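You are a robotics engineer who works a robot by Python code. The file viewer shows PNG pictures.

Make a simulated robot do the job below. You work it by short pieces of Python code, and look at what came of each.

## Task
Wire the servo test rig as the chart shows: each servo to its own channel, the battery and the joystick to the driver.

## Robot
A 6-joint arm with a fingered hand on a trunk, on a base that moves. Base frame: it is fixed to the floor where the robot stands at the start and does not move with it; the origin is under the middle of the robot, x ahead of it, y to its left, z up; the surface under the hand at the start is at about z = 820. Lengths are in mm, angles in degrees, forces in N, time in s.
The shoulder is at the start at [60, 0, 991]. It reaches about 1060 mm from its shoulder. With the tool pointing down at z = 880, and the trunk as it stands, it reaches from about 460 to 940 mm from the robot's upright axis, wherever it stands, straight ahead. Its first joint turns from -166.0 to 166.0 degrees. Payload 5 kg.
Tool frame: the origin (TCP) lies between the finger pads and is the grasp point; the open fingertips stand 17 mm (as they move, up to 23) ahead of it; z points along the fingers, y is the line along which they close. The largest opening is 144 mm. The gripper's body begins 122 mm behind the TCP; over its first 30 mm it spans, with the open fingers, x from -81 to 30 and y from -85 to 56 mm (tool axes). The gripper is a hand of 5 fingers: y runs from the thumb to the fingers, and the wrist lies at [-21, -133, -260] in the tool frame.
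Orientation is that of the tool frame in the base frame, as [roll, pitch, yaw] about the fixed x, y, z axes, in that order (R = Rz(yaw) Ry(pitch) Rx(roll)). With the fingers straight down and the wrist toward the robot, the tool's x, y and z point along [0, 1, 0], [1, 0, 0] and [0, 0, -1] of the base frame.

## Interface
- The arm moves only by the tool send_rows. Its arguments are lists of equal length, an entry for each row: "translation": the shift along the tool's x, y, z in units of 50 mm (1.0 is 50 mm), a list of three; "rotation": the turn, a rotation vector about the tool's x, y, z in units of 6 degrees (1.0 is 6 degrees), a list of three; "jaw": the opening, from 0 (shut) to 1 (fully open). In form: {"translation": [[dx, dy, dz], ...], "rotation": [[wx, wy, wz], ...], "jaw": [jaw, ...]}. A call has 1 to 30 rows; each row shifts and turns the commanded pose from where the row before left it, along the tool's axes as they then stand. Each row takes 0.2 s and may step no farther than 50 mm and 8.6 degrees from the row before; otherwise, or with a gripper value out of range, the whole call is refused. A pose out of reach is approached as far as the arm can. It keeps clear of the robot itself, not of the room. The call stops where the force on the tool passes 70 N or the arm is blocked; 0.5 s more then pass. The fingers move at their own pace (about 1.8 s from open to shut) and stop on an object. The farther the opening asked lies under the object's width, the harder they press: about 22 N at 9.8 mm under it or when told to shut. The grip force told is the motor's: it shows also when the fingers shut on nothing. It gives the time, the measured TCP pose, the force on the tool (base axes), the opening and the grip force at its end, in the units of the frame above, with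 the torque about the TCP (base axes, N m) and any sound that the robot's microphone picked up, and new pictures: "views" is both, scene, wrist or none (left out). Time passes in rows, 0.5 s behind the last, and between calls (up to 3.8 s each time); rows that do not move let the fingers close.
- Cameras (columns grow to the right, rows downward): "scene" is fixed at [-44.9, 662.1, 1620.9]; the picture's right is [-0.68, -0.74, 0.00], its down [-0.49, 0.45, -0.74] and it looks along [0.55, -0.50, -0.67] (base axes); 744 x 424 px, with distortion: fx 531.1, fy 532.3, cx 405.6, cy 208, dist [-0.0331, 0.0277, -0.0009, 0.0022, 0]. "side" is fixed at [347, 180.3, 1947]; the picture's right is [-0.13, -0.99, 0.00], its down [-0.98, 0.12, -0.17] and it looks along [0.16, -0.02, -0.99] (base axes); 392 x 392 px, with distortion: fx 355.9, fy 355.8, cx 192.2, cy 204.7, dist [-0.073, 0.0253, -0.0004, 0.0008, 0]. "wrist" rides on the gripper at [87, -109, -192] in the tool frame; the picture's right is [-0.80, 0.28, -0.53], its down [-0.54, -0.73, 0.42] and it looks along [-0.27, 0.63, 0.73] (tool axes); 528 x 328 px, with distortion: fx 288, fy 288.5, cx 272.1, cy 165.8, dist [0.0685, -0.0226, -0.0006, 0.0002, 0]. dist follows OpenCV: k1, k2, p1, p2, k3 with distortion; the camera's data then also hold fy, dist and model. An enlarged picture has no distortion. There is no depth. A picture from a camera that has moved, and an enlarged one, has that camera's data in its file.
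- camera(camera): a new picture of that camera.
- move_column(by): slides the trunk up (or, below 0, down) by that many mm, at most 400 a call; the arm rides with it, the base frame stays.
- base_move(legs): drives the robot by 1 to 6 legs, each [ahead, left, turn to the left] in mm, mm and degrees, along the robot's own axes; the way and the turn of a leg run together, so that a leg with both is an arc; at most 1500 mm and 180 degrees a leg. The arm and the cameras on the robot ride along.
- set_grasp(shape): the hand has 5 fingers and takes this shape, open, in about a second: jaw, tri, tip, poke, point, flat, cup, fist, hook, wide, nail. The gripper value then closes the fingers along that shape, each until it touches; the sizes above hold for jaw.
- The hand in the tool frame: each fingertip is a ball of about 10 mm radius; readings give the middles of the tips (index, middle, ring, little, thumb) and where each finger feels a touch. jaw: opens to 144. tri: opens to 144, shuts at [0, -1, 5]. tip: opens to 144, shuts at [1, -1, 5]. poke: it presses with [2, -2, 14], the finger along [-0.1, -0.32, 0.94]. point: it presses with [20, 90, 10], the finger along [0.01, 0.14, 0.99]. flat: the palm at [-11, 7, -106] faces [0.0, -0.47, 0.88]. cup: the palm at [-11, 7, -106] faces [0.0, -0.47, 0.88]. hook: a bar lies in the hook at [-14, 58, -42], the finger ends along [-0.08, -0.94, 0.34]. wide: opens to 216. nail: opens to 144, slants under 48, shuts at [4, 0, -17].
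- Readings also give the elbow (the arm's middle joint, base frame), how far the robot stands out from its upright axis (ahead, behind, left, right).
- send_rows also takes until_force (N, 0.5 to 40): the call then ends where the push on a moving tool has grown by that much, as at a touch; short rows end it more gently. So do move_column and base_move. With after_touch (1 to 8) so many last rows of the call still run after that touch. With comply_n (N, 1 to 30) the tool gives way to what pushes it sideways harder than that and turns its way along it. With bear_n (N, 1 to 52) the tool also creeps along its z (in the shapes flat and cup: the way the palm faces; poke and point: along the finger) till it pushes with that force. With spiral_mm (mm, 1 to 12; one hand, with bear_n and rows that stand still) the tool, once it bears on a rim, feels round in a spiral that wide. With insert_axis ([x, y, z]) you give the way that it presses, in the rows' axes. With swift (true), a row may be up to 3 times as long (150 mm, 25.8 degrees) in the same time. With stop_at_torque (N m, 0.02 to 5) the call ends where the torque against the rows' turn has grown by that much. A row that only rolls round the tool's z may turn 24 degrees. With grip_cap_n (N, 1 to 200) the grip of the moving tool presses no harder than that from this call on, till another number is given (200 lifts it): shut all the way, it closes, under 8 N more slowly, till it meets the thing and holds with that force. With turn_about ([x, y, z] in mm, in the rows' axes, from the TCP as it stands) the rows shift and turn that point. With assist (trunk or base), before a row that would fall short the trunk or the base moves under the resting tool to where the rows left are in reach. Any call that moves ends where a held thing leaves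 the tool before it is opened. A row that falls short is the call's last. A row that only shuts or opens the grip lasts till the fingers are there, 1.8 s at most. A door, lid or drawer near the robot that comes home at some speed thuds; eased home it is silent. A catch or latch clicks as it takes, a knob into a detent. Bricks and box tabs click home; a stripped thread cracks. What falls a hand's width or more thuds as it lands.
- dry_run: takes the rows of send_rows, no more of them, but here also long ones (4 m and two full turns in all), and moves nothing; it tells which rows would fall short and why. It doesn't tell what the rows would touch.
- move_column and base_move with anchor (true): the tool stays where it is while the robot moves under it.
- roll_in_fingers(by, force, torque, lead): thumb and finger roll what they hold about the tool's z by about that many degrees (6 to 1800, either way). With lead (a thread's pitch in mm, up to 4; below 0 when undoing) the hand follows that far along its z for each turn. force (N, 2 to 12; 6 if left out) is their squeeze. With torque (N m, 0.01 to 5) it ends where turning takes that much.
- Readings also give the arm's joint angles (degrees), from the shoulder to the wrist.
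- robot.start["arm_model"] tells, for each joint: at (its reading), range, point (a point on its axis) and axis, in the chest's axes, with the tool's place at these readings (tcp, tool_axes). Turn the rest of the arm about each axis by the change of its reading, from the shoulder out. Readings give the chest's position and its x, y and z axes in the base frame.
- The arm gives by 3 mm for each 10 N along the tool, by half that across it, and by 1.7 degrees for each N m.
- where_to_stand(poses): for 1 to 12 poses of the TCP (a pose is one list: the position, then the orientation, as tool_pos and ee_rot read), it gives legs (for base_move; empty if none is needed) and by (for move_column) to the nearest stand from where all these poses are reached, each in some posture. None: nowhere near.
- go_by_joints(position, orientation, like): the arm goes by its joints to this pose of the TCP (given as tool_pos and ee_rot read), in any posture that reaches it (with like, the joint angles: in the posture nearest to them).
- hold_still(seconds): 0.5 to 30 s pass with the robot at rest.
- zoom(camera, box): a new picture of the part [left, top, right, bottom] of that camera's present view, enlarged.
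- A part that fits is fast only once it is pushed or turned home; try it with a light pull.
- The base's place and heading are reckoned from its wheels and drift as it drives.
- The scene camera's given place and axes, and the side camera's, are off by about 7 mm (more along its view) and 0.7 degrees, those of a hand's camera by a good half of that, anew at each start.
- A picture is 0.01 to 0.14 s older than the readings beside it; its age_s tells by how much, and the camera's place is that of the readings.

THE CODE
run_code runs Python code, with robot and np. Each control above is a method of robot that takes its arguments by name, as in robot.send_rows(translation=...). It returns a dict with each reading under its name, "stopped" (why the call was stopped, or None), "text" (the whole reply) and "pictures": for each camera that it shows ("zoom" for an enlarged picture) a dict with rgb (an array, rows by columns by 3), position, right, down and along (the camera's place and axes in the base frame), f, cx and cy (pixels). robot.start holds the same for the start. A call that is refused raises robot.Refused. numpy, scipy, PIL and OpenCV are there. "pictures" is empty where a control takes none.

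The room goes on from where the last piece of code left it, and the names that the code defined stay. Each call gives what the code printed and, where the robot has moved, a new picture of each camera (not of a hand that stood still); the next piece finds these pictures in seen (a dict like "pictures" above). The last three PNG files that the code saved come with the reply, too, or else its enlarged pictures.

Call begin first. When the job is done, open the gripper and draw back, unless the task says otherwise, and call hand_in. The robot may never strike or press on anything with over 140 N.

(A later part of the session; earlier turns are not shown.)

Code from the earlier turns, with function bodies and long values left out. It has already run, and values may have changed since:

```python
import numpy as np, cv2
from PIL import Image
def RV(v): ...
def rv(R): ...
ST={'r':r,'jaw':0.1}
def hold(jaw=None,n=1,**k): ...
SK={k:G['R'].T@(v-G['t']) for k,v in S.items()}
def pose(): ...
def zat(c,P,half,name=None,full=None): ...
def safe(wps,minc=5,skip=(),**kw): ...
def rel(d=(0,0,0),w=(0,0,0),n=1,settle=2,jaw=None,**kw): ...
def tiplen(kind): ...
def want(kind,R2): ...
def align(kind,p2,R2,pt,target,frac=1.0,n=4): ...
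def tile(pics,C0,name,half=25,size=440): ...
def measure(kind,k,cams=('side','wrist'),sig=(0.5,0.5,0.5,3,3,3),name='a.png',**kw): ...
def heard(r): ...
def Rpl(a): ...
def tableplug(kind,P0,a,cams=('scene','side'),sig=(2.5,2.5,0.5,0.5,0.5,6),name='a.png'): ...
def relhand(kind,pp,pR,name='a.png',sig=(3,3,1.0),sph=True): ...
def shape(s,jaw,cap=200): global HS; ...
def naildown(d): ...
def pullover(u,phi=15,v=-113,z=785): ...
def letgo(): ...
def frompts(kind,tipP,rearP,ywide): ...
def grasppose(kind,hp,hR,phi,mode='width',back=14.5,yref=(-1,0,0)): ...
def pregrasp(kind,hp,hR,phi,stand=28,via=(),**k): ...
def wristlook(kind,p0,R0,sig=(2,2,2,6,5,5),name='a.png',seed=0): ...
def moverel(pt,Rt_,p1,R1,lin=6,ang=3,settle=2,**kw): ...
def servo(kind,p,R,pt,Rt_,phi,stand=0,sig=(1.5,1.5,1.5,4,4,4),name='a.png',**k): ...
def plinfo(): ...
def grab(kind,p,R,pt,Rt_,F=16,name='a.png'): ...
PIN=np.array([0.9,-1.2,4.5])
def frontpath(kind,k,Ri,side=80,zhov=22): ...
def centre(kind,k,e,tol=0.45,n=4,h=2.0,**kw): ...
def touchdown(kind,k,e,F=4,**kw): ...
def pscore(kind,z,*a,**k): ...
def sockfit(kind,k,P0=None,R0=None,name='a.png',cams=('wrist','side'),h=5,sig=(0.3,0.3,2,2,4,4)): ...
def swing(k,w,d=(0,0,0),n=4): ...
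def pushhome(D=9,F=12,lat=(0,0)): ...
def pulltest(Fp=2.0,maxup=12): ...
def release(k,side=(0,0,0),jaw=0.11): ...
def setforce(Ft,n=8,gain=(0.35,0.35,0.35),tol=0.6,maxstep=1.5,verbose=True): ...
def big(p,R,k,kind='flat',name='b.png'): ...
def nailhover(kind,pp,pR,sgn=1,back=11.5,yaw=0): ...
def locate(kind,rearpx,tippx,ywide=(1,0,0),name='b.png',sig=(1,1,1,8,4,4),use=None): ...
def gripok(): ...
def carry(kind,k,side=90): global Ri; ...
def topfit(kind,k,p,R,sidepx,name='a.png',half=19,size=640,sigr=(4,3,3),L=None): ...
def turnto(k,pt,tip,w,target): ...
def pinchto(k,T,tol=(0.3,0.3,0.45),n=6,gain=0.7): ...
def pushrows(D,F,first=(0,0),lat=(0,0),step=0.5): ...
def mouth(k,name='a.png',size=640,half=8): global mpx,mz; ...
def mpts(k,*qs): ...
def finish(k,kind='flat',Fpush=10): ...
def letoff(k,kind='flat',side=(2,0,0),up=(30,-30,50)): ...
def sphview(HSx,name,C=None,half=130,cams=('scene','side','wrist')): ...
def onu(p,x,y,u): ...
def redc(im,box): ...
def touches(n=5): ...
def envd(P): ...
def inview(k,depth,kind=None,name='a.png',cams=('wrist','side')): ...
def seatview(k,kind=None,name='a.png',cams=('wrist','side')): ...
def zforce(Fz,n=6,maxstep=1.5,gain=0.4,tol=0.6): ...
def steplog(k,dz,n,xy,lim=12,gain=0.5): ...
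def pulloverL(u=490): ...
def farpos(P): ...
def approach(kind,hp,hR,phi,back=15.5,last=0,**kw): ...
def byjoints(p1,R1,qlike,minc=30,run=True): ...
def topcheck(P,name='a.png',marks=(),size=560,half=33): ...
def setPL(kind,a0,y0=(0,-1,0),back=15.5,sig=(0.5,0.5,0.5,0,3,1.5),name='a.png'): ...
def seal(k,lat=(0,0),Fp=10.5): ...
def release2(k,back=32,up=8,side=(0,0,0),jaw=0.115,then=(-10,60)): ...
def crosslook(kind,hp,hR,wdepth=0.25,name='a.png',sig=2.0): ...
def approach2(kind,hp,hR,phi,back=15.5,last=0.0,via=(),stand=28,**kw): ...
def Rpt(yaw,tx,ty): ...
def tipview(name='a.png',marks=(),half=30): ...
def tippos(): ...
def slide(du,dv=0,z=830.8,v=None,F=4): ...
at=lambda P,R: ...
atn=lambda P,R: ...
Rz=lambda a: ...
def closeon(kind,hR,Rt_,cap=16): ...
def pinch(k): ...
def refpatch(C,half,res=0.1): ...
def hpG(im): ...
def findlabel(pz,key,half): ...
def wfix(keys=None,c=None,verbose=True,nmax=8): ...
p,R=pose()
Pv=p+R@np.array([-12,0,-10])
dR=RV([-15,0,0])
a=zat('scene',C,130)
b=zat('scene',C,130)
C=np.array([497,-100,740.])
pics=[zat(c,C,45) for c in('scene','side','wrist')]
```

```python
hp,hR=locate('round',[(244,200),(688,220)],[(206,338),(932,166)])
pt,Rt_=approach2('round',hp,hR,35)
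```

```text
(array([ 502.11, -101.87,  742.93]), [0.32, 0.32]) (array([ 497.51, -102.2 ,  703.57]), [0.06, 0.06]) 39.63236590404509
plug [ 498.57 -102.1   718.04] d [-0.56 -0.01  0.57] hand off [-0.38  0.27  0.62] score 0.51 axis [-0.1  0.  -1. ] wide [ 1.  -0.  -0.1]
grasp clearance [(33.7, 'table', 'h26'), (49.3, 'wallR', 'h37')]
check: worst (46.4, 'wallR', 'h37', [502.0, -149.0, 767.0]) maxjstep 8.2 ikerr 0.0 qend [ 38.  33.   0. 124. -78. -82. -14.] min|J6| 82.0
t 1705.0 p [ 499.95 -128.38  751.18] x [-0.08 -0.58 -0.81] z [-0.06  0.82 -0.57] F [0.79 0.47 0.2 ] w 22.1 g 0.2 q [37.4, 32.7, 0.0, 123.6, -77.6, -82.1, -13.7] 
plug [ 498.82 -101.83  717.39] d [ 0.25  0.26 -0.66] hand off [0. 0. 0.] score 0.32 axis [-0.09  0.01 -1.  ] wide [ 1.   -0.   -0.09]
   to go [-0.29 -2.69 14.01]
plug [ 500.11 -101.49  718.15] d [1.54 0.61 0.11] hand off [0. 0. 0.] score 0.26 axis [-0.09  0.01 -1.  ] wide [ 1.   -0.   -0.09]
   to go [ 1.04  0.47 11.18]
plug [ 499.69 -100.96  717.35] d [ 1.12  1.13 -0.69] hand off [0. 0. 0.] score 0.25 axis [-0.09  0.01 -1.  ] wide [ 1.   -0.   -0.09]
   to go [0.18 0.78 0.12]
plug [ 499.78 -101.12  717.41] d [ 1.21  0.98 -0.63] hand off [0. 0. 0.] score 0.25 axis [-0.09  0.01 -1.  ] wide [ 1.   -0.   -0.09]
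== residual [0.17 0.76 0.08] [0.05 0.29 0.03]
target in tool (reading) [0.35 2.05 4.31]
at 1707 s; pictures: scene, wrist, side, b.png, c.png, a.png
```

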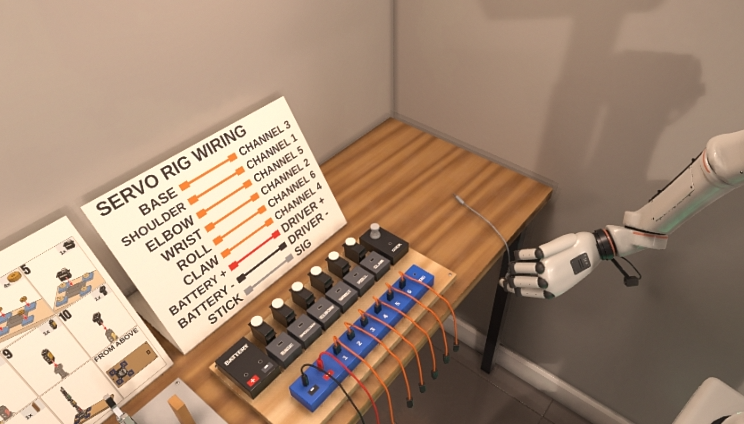

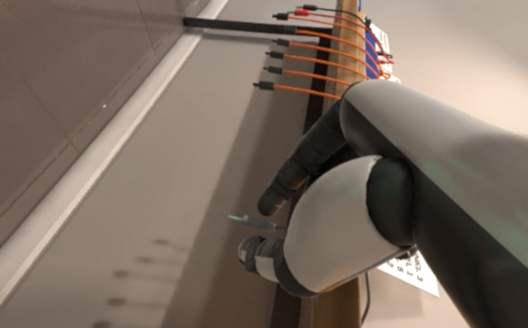

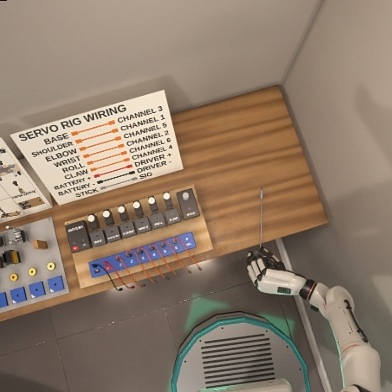

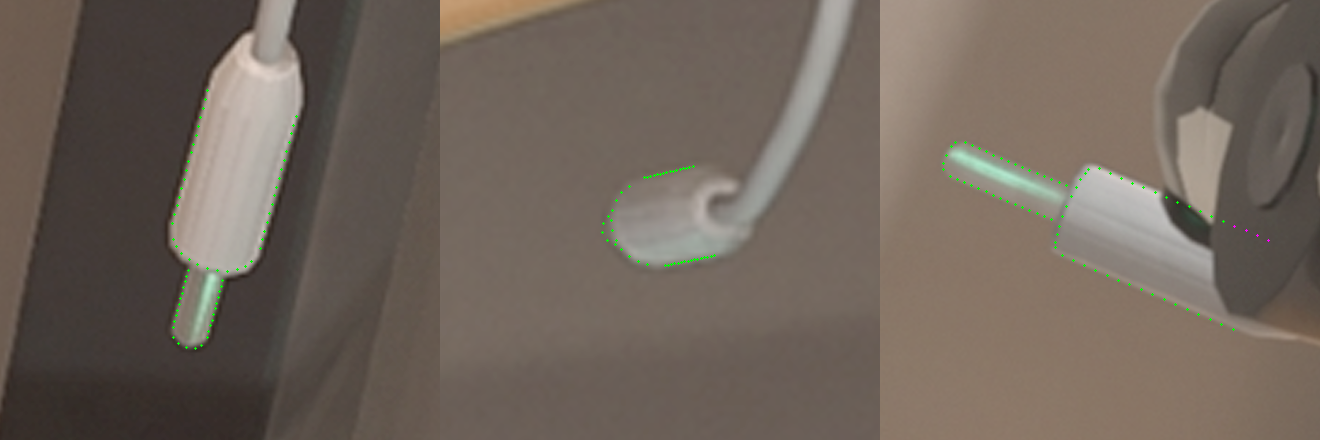

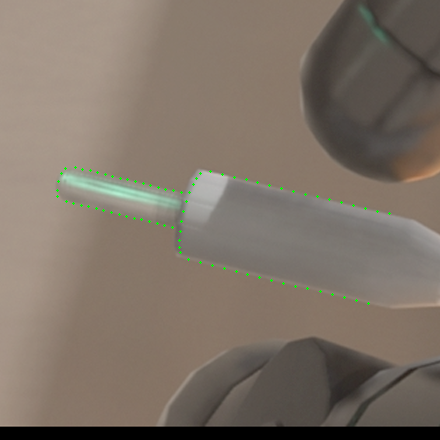

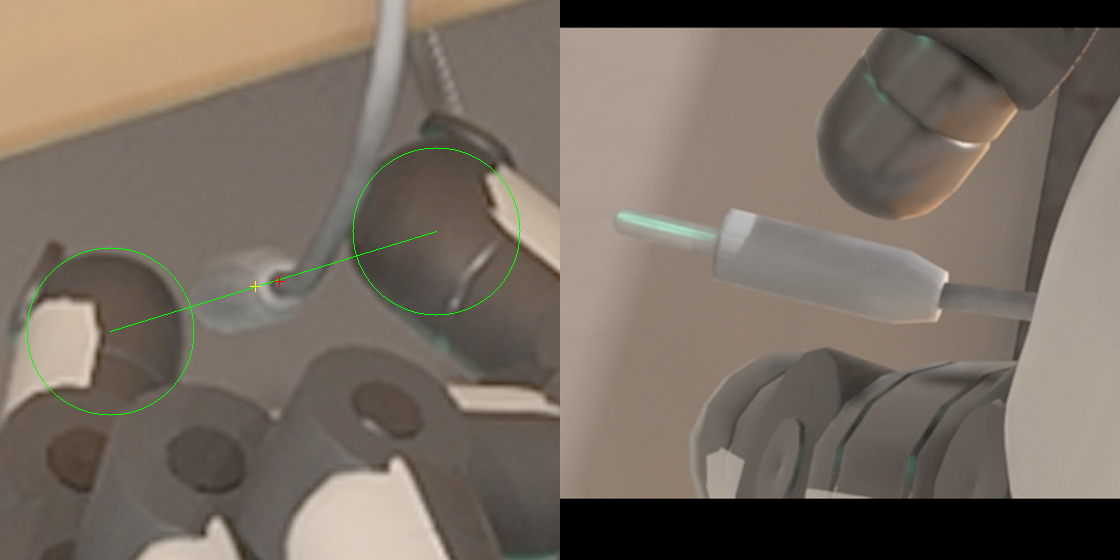

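```python
p,R=pose();rel(-0.7*R[:,2]+0.5*R[:,1],n=1)
pt,Rt_=crosslook('round',hp,hR,name='c.png');print(Rt_.T@(hp-15.5*hR[:,0]-pt),PIN)
topcheck(hp-15.5*hR[:,0],marks=[hp-26.5*hR[:,0]])
```

```text
plug [ 499.27 -101.32  717.75] d [ 0.7   0.78 -0.3 ] hand off [0. 0. 0.] score 0.24 axis [-0.09  0.01 -1.  ] wide [ 1.   -0.   -0.09]
[0.72 1.21 5.68] [ 0.9 -1.2  4.5]
target in tool (reading) [1.21 2.48 6.87]
at 1708 s; pictures: scene, wrist, side, c.png, a.png
```

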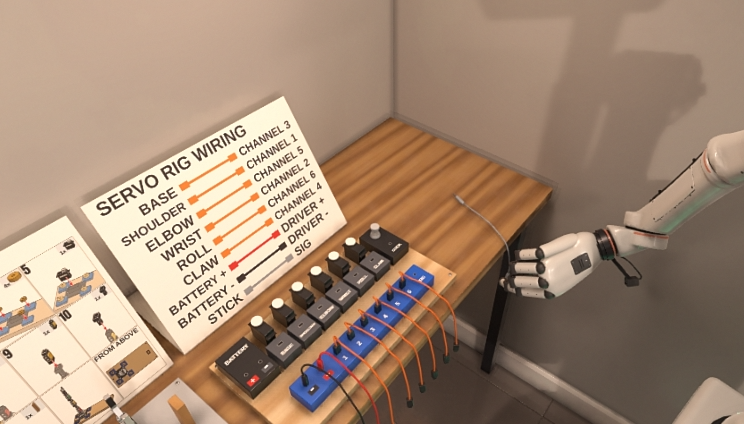

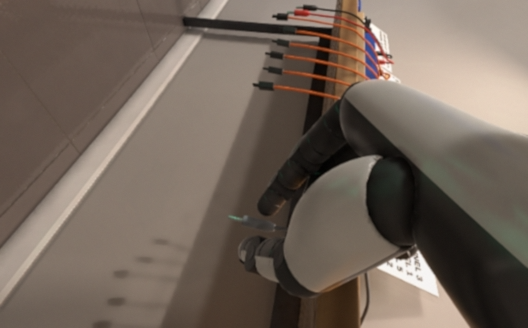

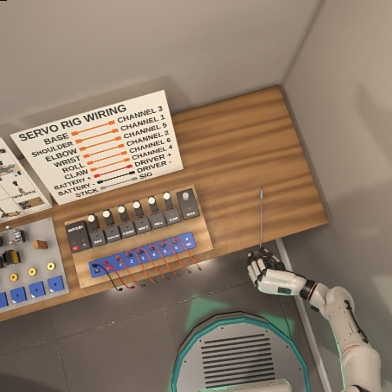

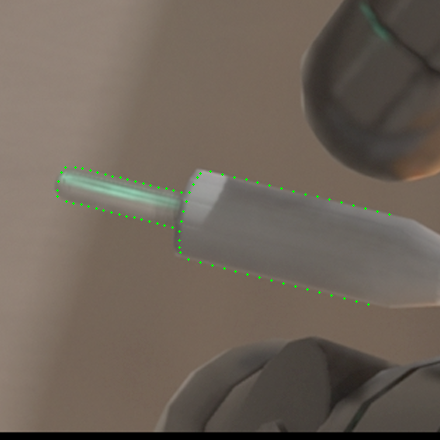

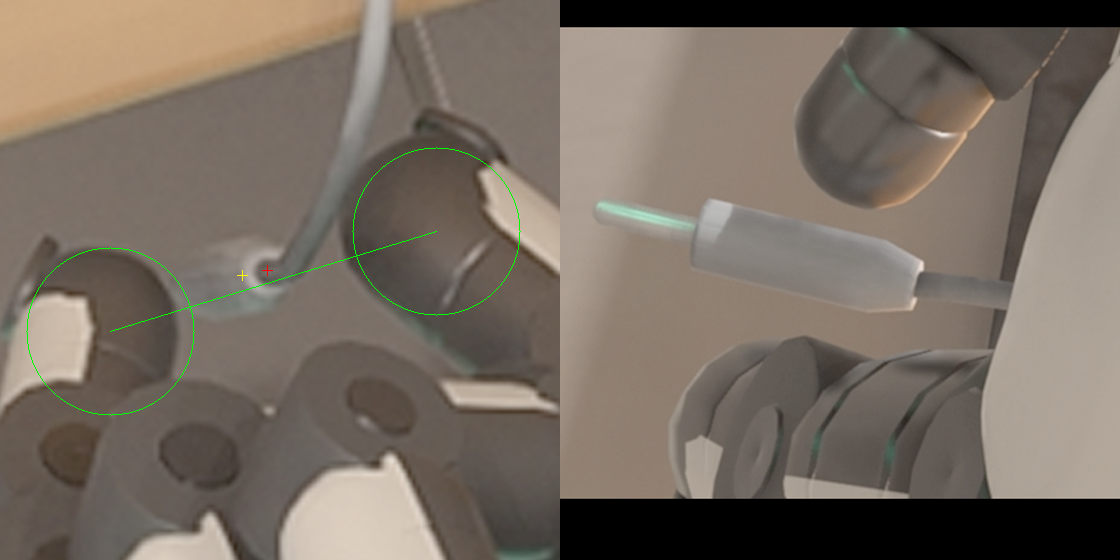

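```python
closeon('round',hR,Rt_,cap=12);topcheck(pose()[0]+pose()[1]@PIN,name='b.png')
```

```text
z 737.5 p [ 501.99 -105.5 ] F [-0.02 -0.1   0.3 ] w 6.0 g 4.9 touch [[0.8, 4.6, 5.2], None, None, None, [0.7, -3.7, 4.5]] | None | ['mean force: [-0.21, 0.01, -0.24]']
z 737.5 p [ 502.01 -105.41] F [-0.25  0.35 -0.1 ] w 5.3 g 12.4 touch [[0.7, 4.4, 4.6], None, None, None, [0.7, -4.3, 3.5]] | None | ['mean force: [-0.19, 0.17, -0.03]']
touch idx [0.68 5.16 4.88] thumb [ 0.28 -3.94  3.8 ] centres [ 1.9 11.9  6. ] [  0.1 -13.    4. ] mid [0.48 0.61 4.34]
plug [ 501.   -101.47  717.11] d [ 0.43  0.37 -0.05] hand off [0. 0. 0.] score 0.22 axis [-0.    0.01 -1.  ] wide [ 1.  0. -0.]
in tool [13.69 -1.4  13.2 ] axis [ 0.82 -0.09  0.57] phi 35.1 wide [-0.07 -1.   -0.05] pinch in plug [-15.42   1.21  -0.23]
target in tool (reading) [ 0.9 -1.2  4.5]
at 1712 s; pictures: scene, wrist, side, a.png, b.png
```

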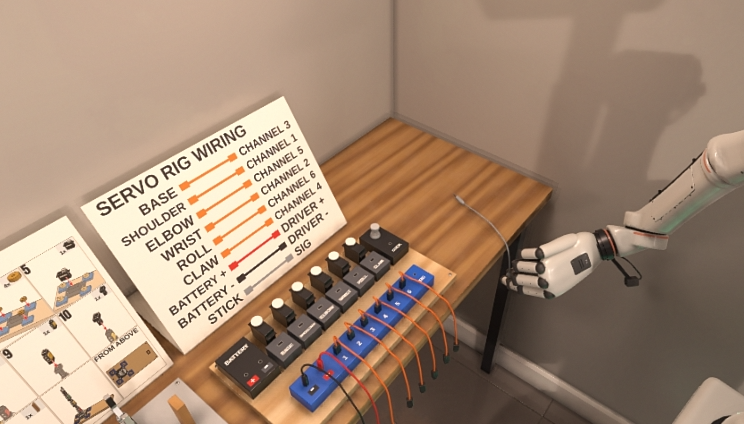

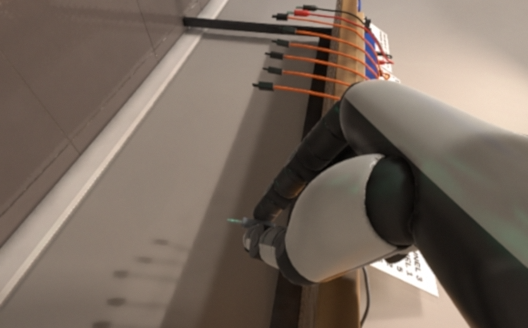

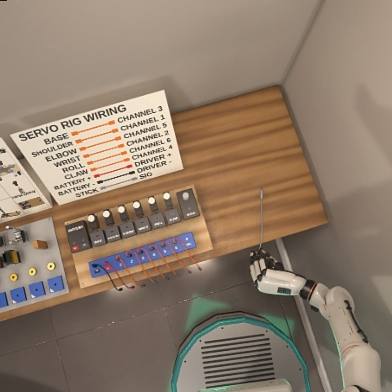

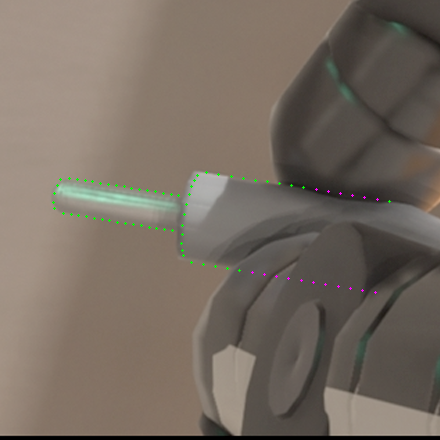

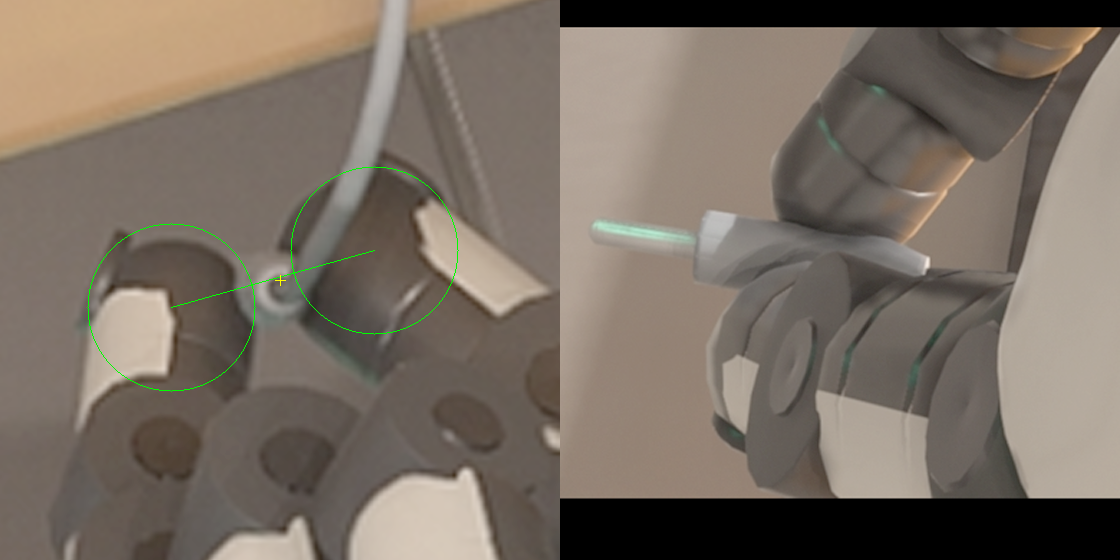

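```python
k='SIG'
rel([0,-15,20],n=3)
carry('round',k,side=70)
p2,R2,pt,e=measure('round',k,cams=('wrist',),sig=(0.4,0.4,0.4,2,3,3));touches(2)
```

```text
Ri off [-1.06  5.21  0.05]
check: worst (29.7, 'table', 'h8', [502.0, -125.0, 798.0]) maxjstep 3.7 ikerr 0.0 qend [ 33.  -0.   0. 104. -82. -98.  46.] min|J6| 83.0
t 1719.2 p [ 493.56  -91.2  1130.28] x [-0.08 -0.57 -0.82] z [-0.05  0.82 -0.57] F [-1.09 -1.03 -0.4 ] w 3.0 g 11.9 q [33.3, -0.5, 0.0, 104.0, -82.3, -98.4, 45.9] 
check: worst (78.2, 'wallR', 'h37', [471.0, -97.0, 1127.0]) maxjstep 4.5 ikerr 0.0 qend [ 21.  -4.   0. 139. -77. -74.   9.] min|J6| 74.0
t 1724.8 p [ 355.17 -130.46  934.68] x [-0.07 -0.57 -0.82] z [-0.05  0.82 -0.57] F [ 0.67 -0.22 -1.1 ] w 3.0 g 12.1 q [20.4, -4.9, 0.0, 138.8, -77.0, -74.0, 8.9] 
check: worst (36.8, 'plug6', 'h0', [301.0, -3.0, 922.0]) maxjstep 3.1 ikerr 0.0 qend [  6.  11.   0. 123. -72. -61.   6.] min|J6| 61.0
t 1730.6 p [304.32  -1.78 918.68] x [-0.07 -0.57 -0.82] z [-0.05  0.82 -0.57] F [ 0.8  -1.86  0.5 ] w 1.6 g 11.9 q [5.8, 11.1, 0.0, 122.4, -71.7, -61.1, 5.8] 
wfix ['LSIG', 'SIG', 'L6', 'L5', 'LSTICK', 'L4', 'STICK', 'LCLAW', 'CLAW', 'L3', 'LROLL'] of 11 [ 0.15 -0.22  1.57 -0.13  0.   -0.01]
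true [303.12  -1.09 919.86] minus reading [-1.21  0.69  1.19] [-0.13 -0.12 -0.19]
plug [303.19   1.51 899.99] d [ 0.3  -0.29 -1.02] hand off [-0.02 -0.17 -0.14] score 0.38 axis [ 0.01 -0.02 -1.  ] wide [1.   0.   0.01]
in tool [14.46 -1.8  13.59] axis [ 0.83 -0.1   0.55] phi 33.8 wide [-0.08 -1.   -0.05] w 1.6 g 11.9
== tip [14.65  1.16 23.57] skew [1.39 0.56 0.  ]
touch idx [2.   4.9  5.55] thumb [ 1.45 -4.05  5.3 ] centres [ 1.9 11.9  6. ] [ -0.2 -11.9   4.4] mid [1.73 0.43 5.43]
at 1731 s; pictures: scene, wrist, side, b.png, a.png
```

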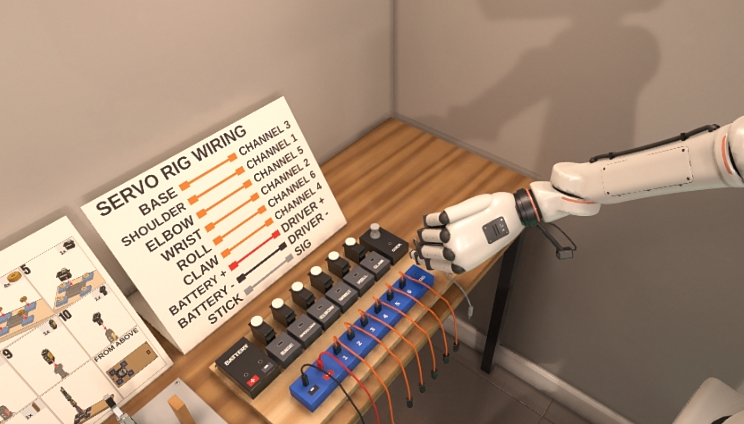

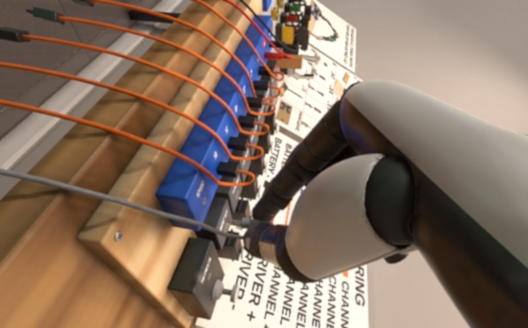

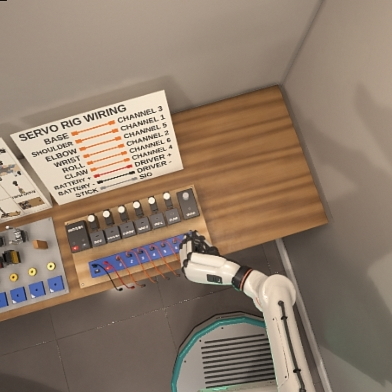

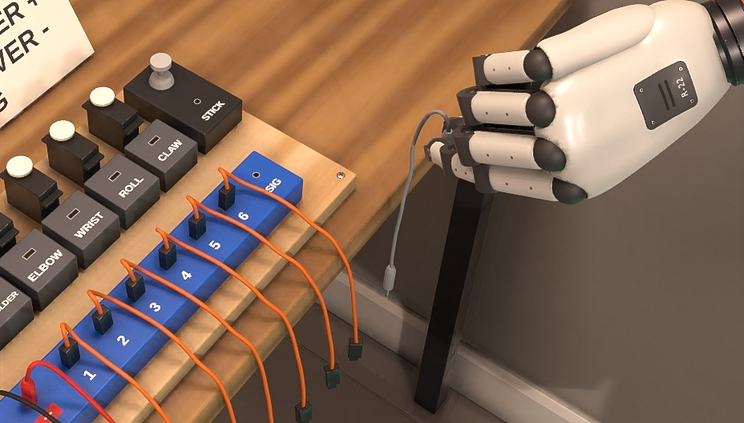

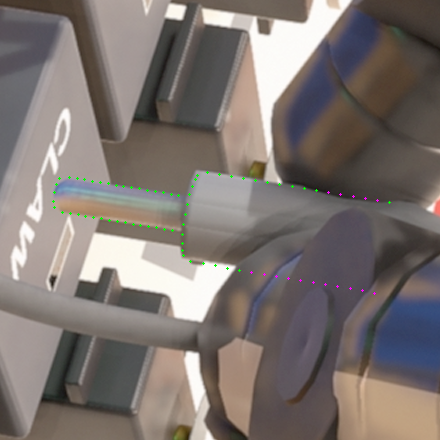

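```python
align('round',p2,R2,pt,SK[k]+[0,0,4])
p2,R2,pt,e=measure('round',k,cams=('wrist',),sig=(0.3,0.3,0.3,2,2,2))
big(p2,R2,k,kind='round')
```

```text
align d [-14.32  -1.98 -19.64] w [1.39 0.56 0.  ]
wfix ['LSIG', 'SIG', 'L6', 'L5', 'LSTICK', 'L4', 'STICK', 'LCLAW', 'L3'] of 11 [-0.23 -1.32  1.89  0.05 -0.04 -0.12]
true [288.2   -2.68 899.42] minus reading [-1.72  1.53  1.14] [-0.18  0.01 -0.2 ]
plug [287.99   0.78 879.79] d [-0.09  0.24  0.02] hand off [ 0.04 -0.01 -0.01] score 0.37 axis [-0.    0.02 -1.  ] wide [ 1.   -0.01 -0.  ]
in tool [14.31 -1.66 13.78] axis [ 0.82 -0.1   0.57] phi 34.8 wide [-0.08 -1.   -0.06] w 1.6 g 12.2
== tip [-0.7   1.01  3.37] skew [-0.93 -0.09  0.  ]
at 1733 s; pictures: scene, wrist, side, a.png, b.png
```

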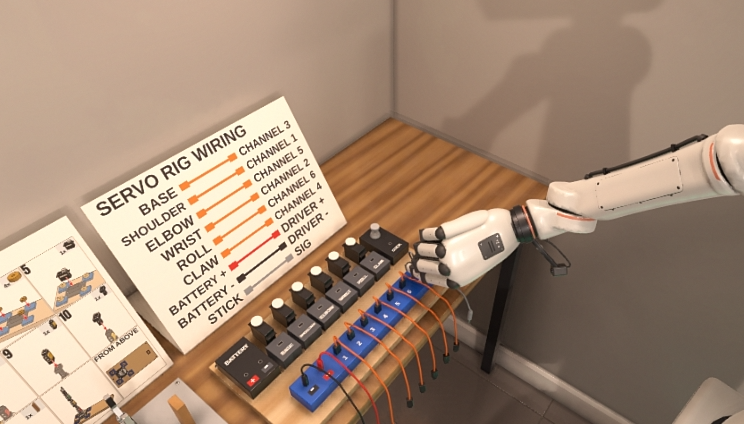

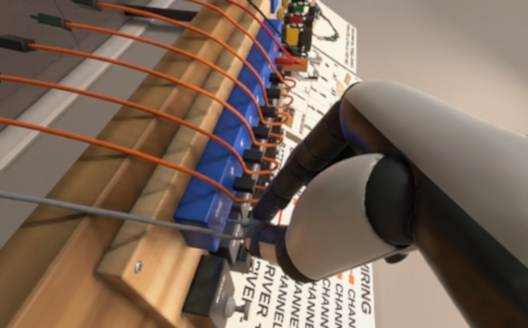

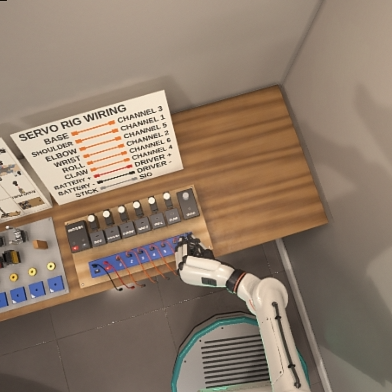

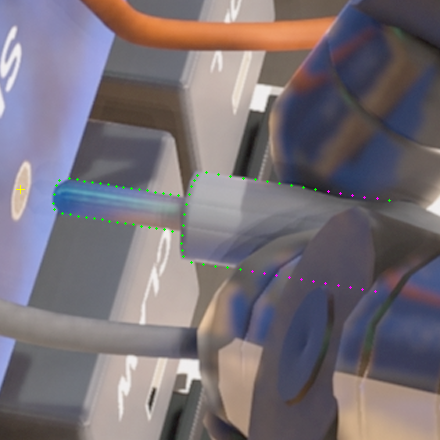

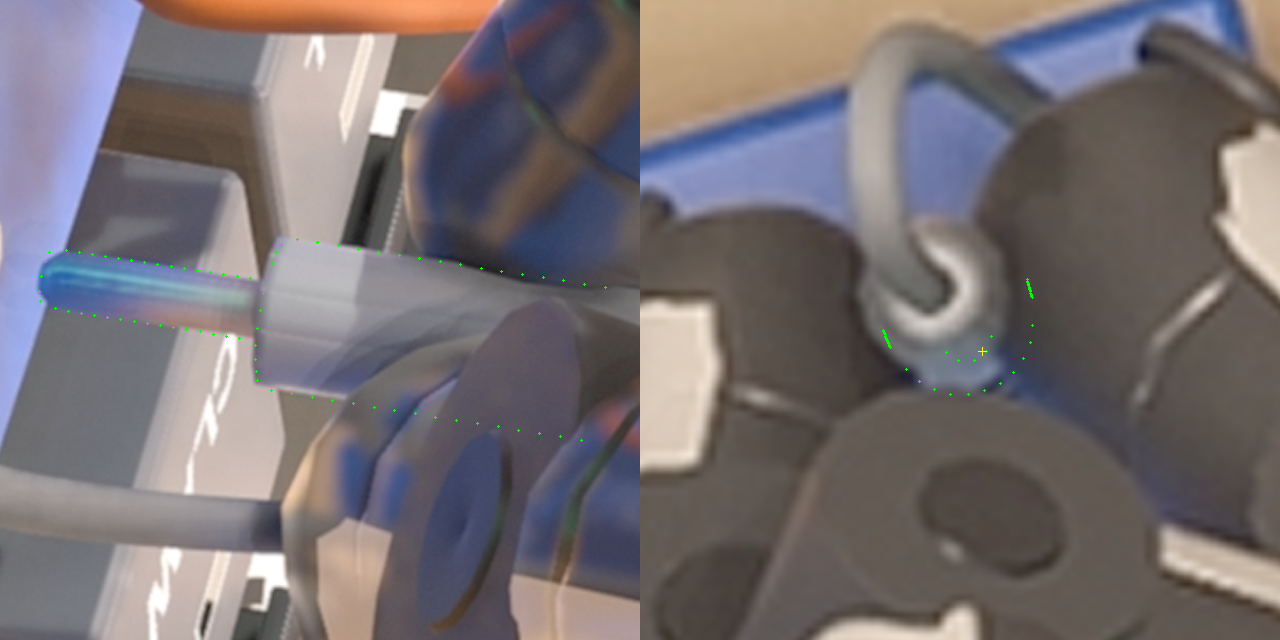

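```python
p2,R2,pt,e=topfit('round',k,p2,R2,(927,286),L=26.5)
w=rv(want('round',R2))
tip=p2+tiplen('round')*R2[:,0]
off=RV(w)@(pt+pose()[1]@PIN-tip);print('off',off,'w',w)
turnto(k,pt,tip,w,[0,0,2.0])
pinchto(k,off+[0,0,1]);inview(k,-1,name='b.png');mouth(k,'c.png')
```

```text
top [-1.61  1.58 43.72] [0.28, 0.28] shift [-0.97  1.23 -0.14]
plug [287.24   2.04 879.43] d [-0.1   0.44 -0.21] hand off [0. 0. 0.] score 0.39 axis [ 0.01  0.02 -1.  ] wide [ 1.   -0.01  0.01]
in tool [13.97 -0.99 15.06] axis [ 0.82 -0.1   0.57] phi 34.9 wide [-0.09 -0.99 -0.06] pinch in plug [-16.64   1.97   1.19]
== tip [-1.34  2.29  3.01] skew [-1.    0.38  0.  ]
off [ 1.95 -1.19 30.65] w [-1.    0.38  0.  ]
pinchto [[1.93, -1.46, 33.7], [1.79, -0.48, 32.19], [1.75, -0.59, 32.23], [1.89, -1.91, 31.36], [2.2, -1.77, 30.54], [2.39, -0.84, 32.28]]
pinch rel socket [ 1.9  -1.28 31.34] n 8
at 1739 s; pictures: scene, wrist, side, a.png, b.png, c.png
```

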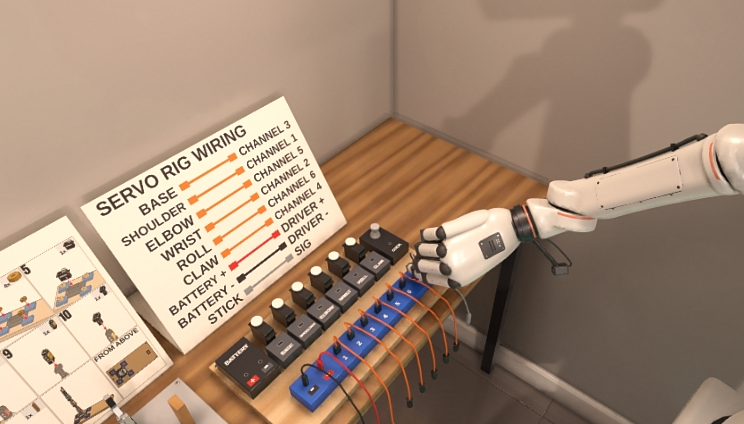

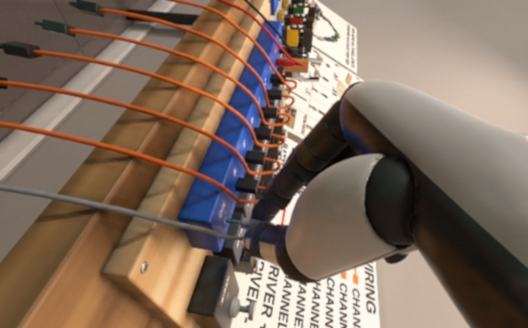

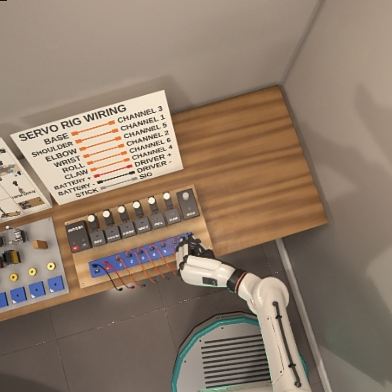

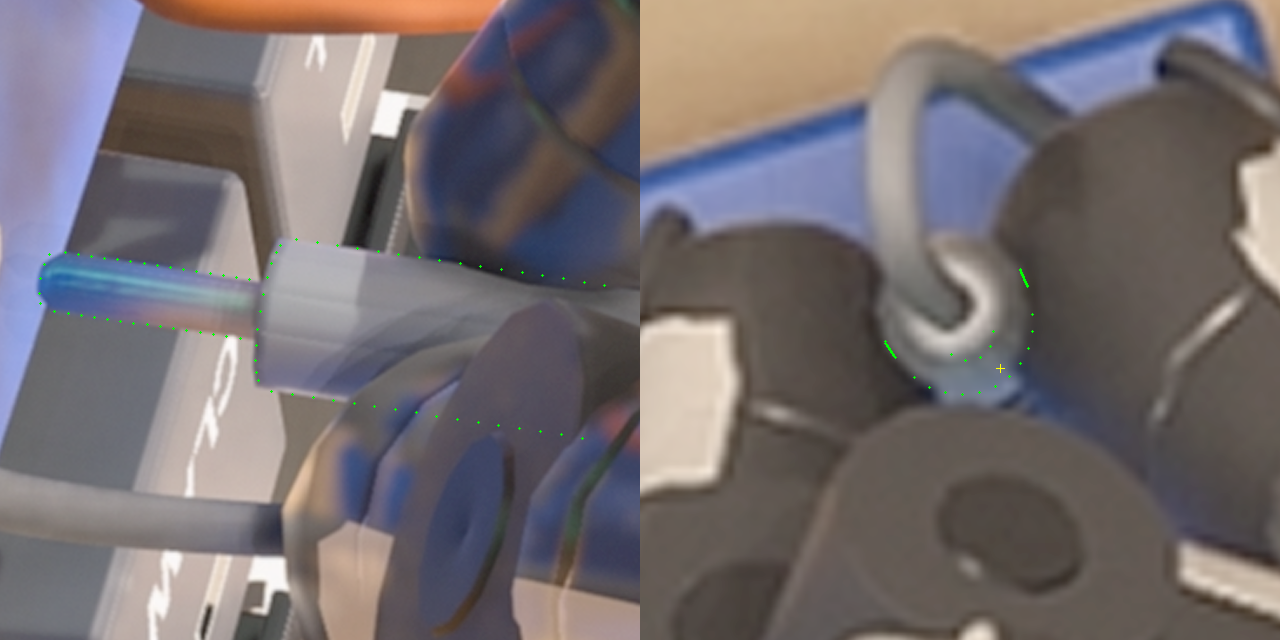

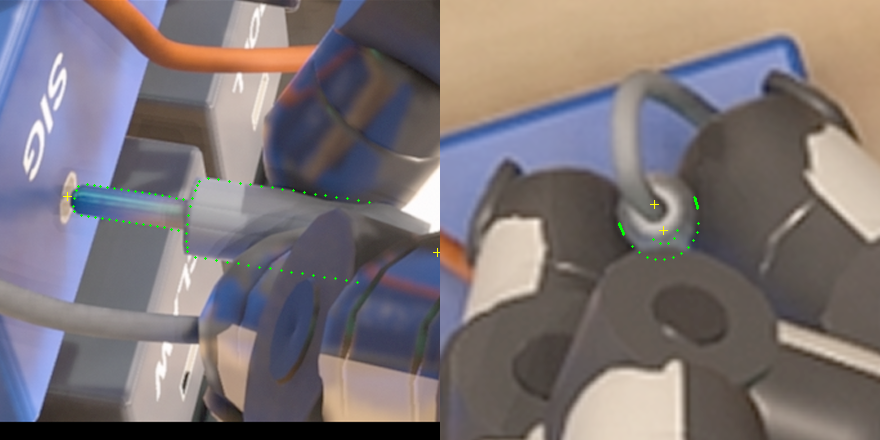

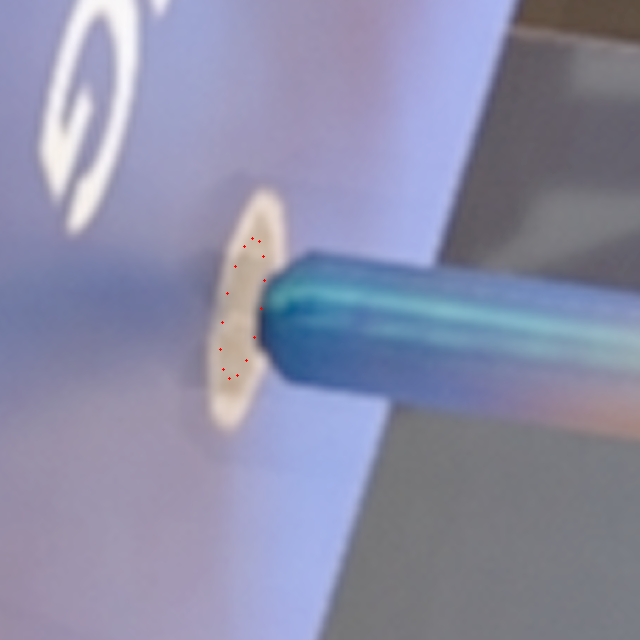

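```python
h,F=pushrows(8,4,first=(-0.2,0.25));inview(k,7,name='b.png');mouth(k,'c.png');print(ST['r']['touch'])
```

```text
push  [] [-0.64  0.01  3.3 ]
pinch rel socket [ 2.01 -0.76 25.13] n 8
[[2.1, 4.7, 6.1], None, None, None, [-0.1, -4.3, 5.5]]
at 1743 s; pictures: scene, wrist, side, b.png, c.png
```

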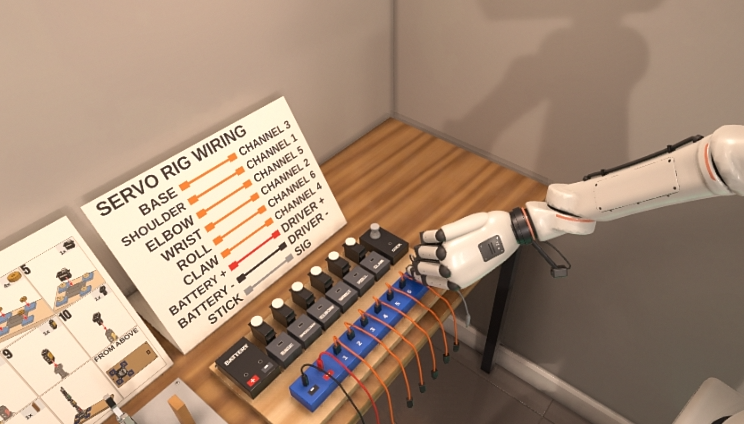

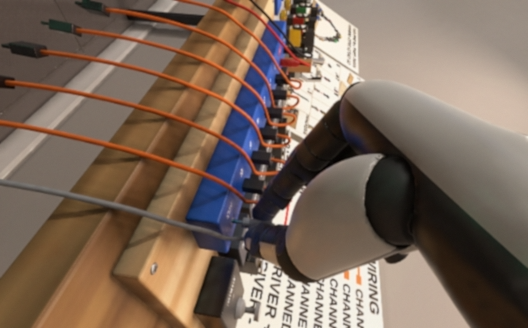

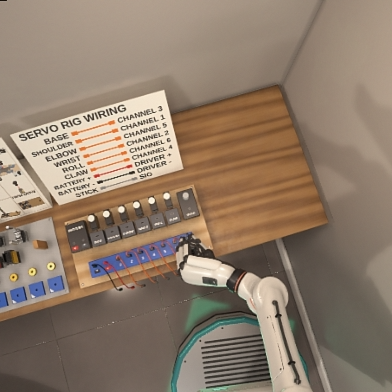

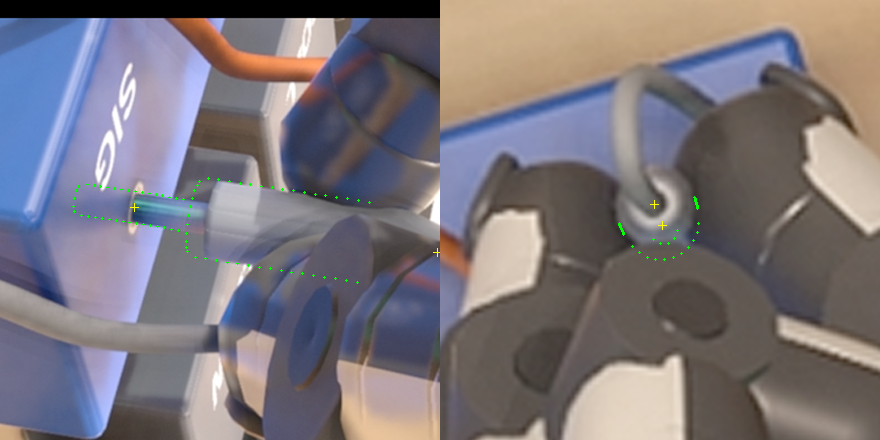

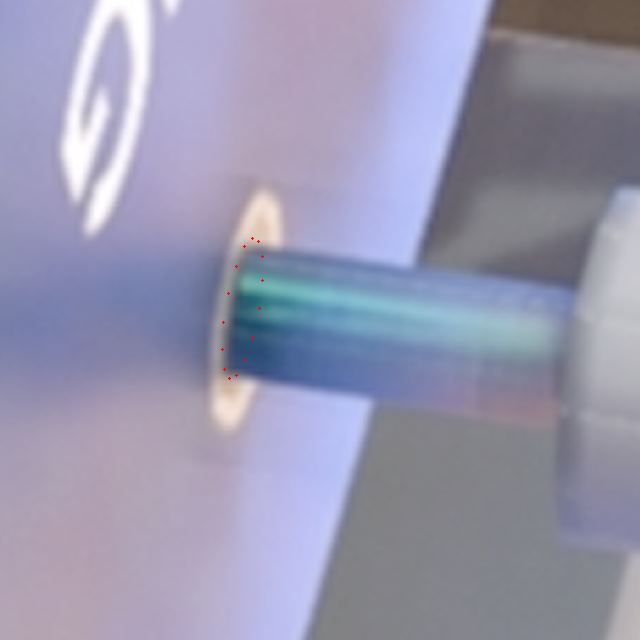

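```python
hold(0.0,n=1,grip_cap_n=14)
h,F=pushrows(14,8,first=(0,0));seatview(k,name='b.png');print(ST['r']['touch'])
```

```text
push stopped in row 29: t ['heard: snap'] [-2.31 -1.39  3.05]
[[1.9, 5.1, 5.6], None, None, None, [0.2, -2.5, 3.7]]
at 1751 s; pictures: scene, wrist, side, b.png
```

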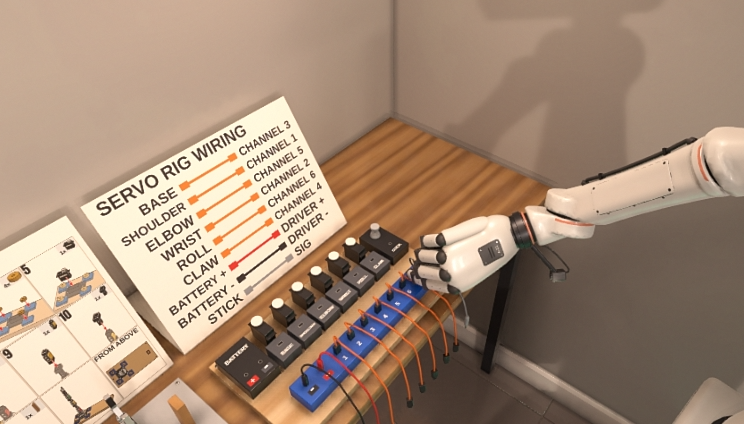

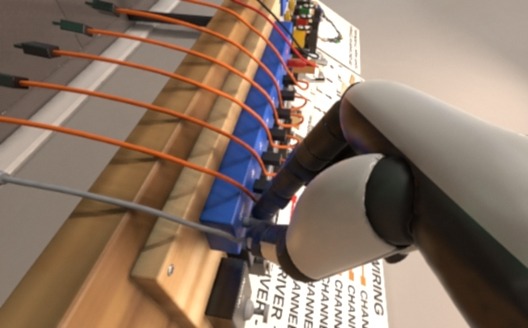

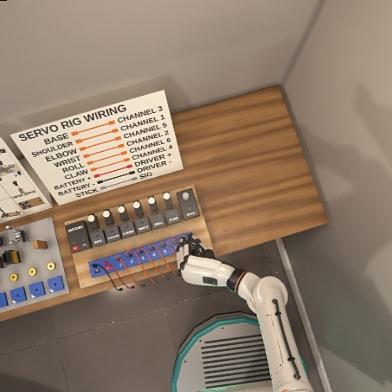

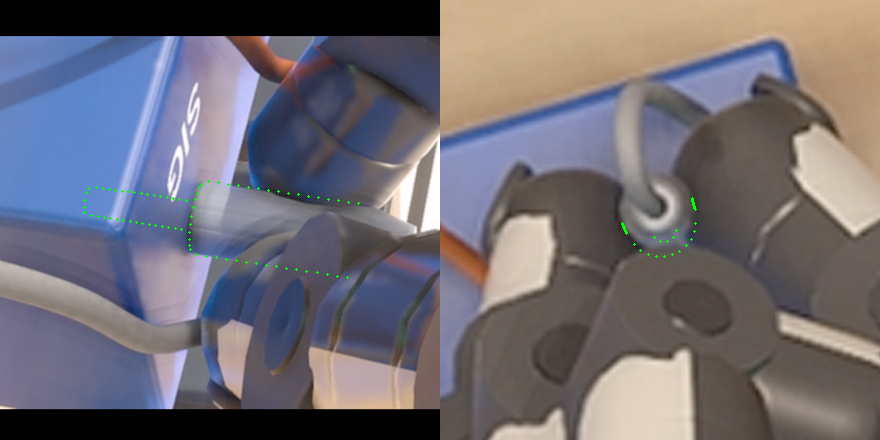

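```python
zforce(0,maxstep=1.5,n=4,tol=1.0);zforce(-3,maxstep=0.7,n=7,tol=0.7);seatview(k,name='a.png');print(ST['r']['touch'])
zforce(5,maxstep=2.2,n=4,tol=1.5);mouth(k,'c.png')
rel([0,0,1.2],n=1)
r=release2(k,back=30,up=8,side=(2,0,0),jaw=0.1)
p,R=pose();safe([(p+[50,-70,50],R)],lin=15)
seatview(k,cams=('scene','side'),name='b.png')
```

```text
zforce 0 [[-2.6, -0.7, 3.0], [-0.7, -1.5, 1.1], [-0.8, -2.2, 0.1]] []
zforce -3 [[-1.1, -2.7, 0.5], [-1.2, -1.4, -3.1]] []
[[1.8, 4.7, 6.2], None, None, None, [0.2, -2.8, 5.6]]
zforce 5 [[-1.0, -1.8, -2.9], [-1.2, -0.9, 1.3], [-1.8, 0.1, 4.7]] []
z 887.9 p [294.66 -34.32] F [-0.89  0.76 -0.7 ] w 15.9 g 0.1 touch None | None | []
z 945.4 p [296.84 -44.83] F [ 0.52 -0.49 -0.7 ] w 15.9 g 0.1 touch None | None | []
check: worst (72.9, 'plugSIG', 'h0', [309.0, -62.0, 958.0]) maxjstep 3.5 ikerr 0.0 qend [ 18. -10.   0. 134. -80. -74.  20.] min|J6| 65.0
t 1767.3 p [ 345.02 -114.34  996.28] x [-0.09 -0.57 -0.82] z [-0.06  0.82 -0.57] F [-0.43  0.48 -0.5 ] w 15.9 g 0.0 q [17.9, -10.0, 0.0, 133.9, -79.9, -74.1, 20.6]
at 1767 s; pictures: scene, wrist, side, a.png, c.png, b.png
```

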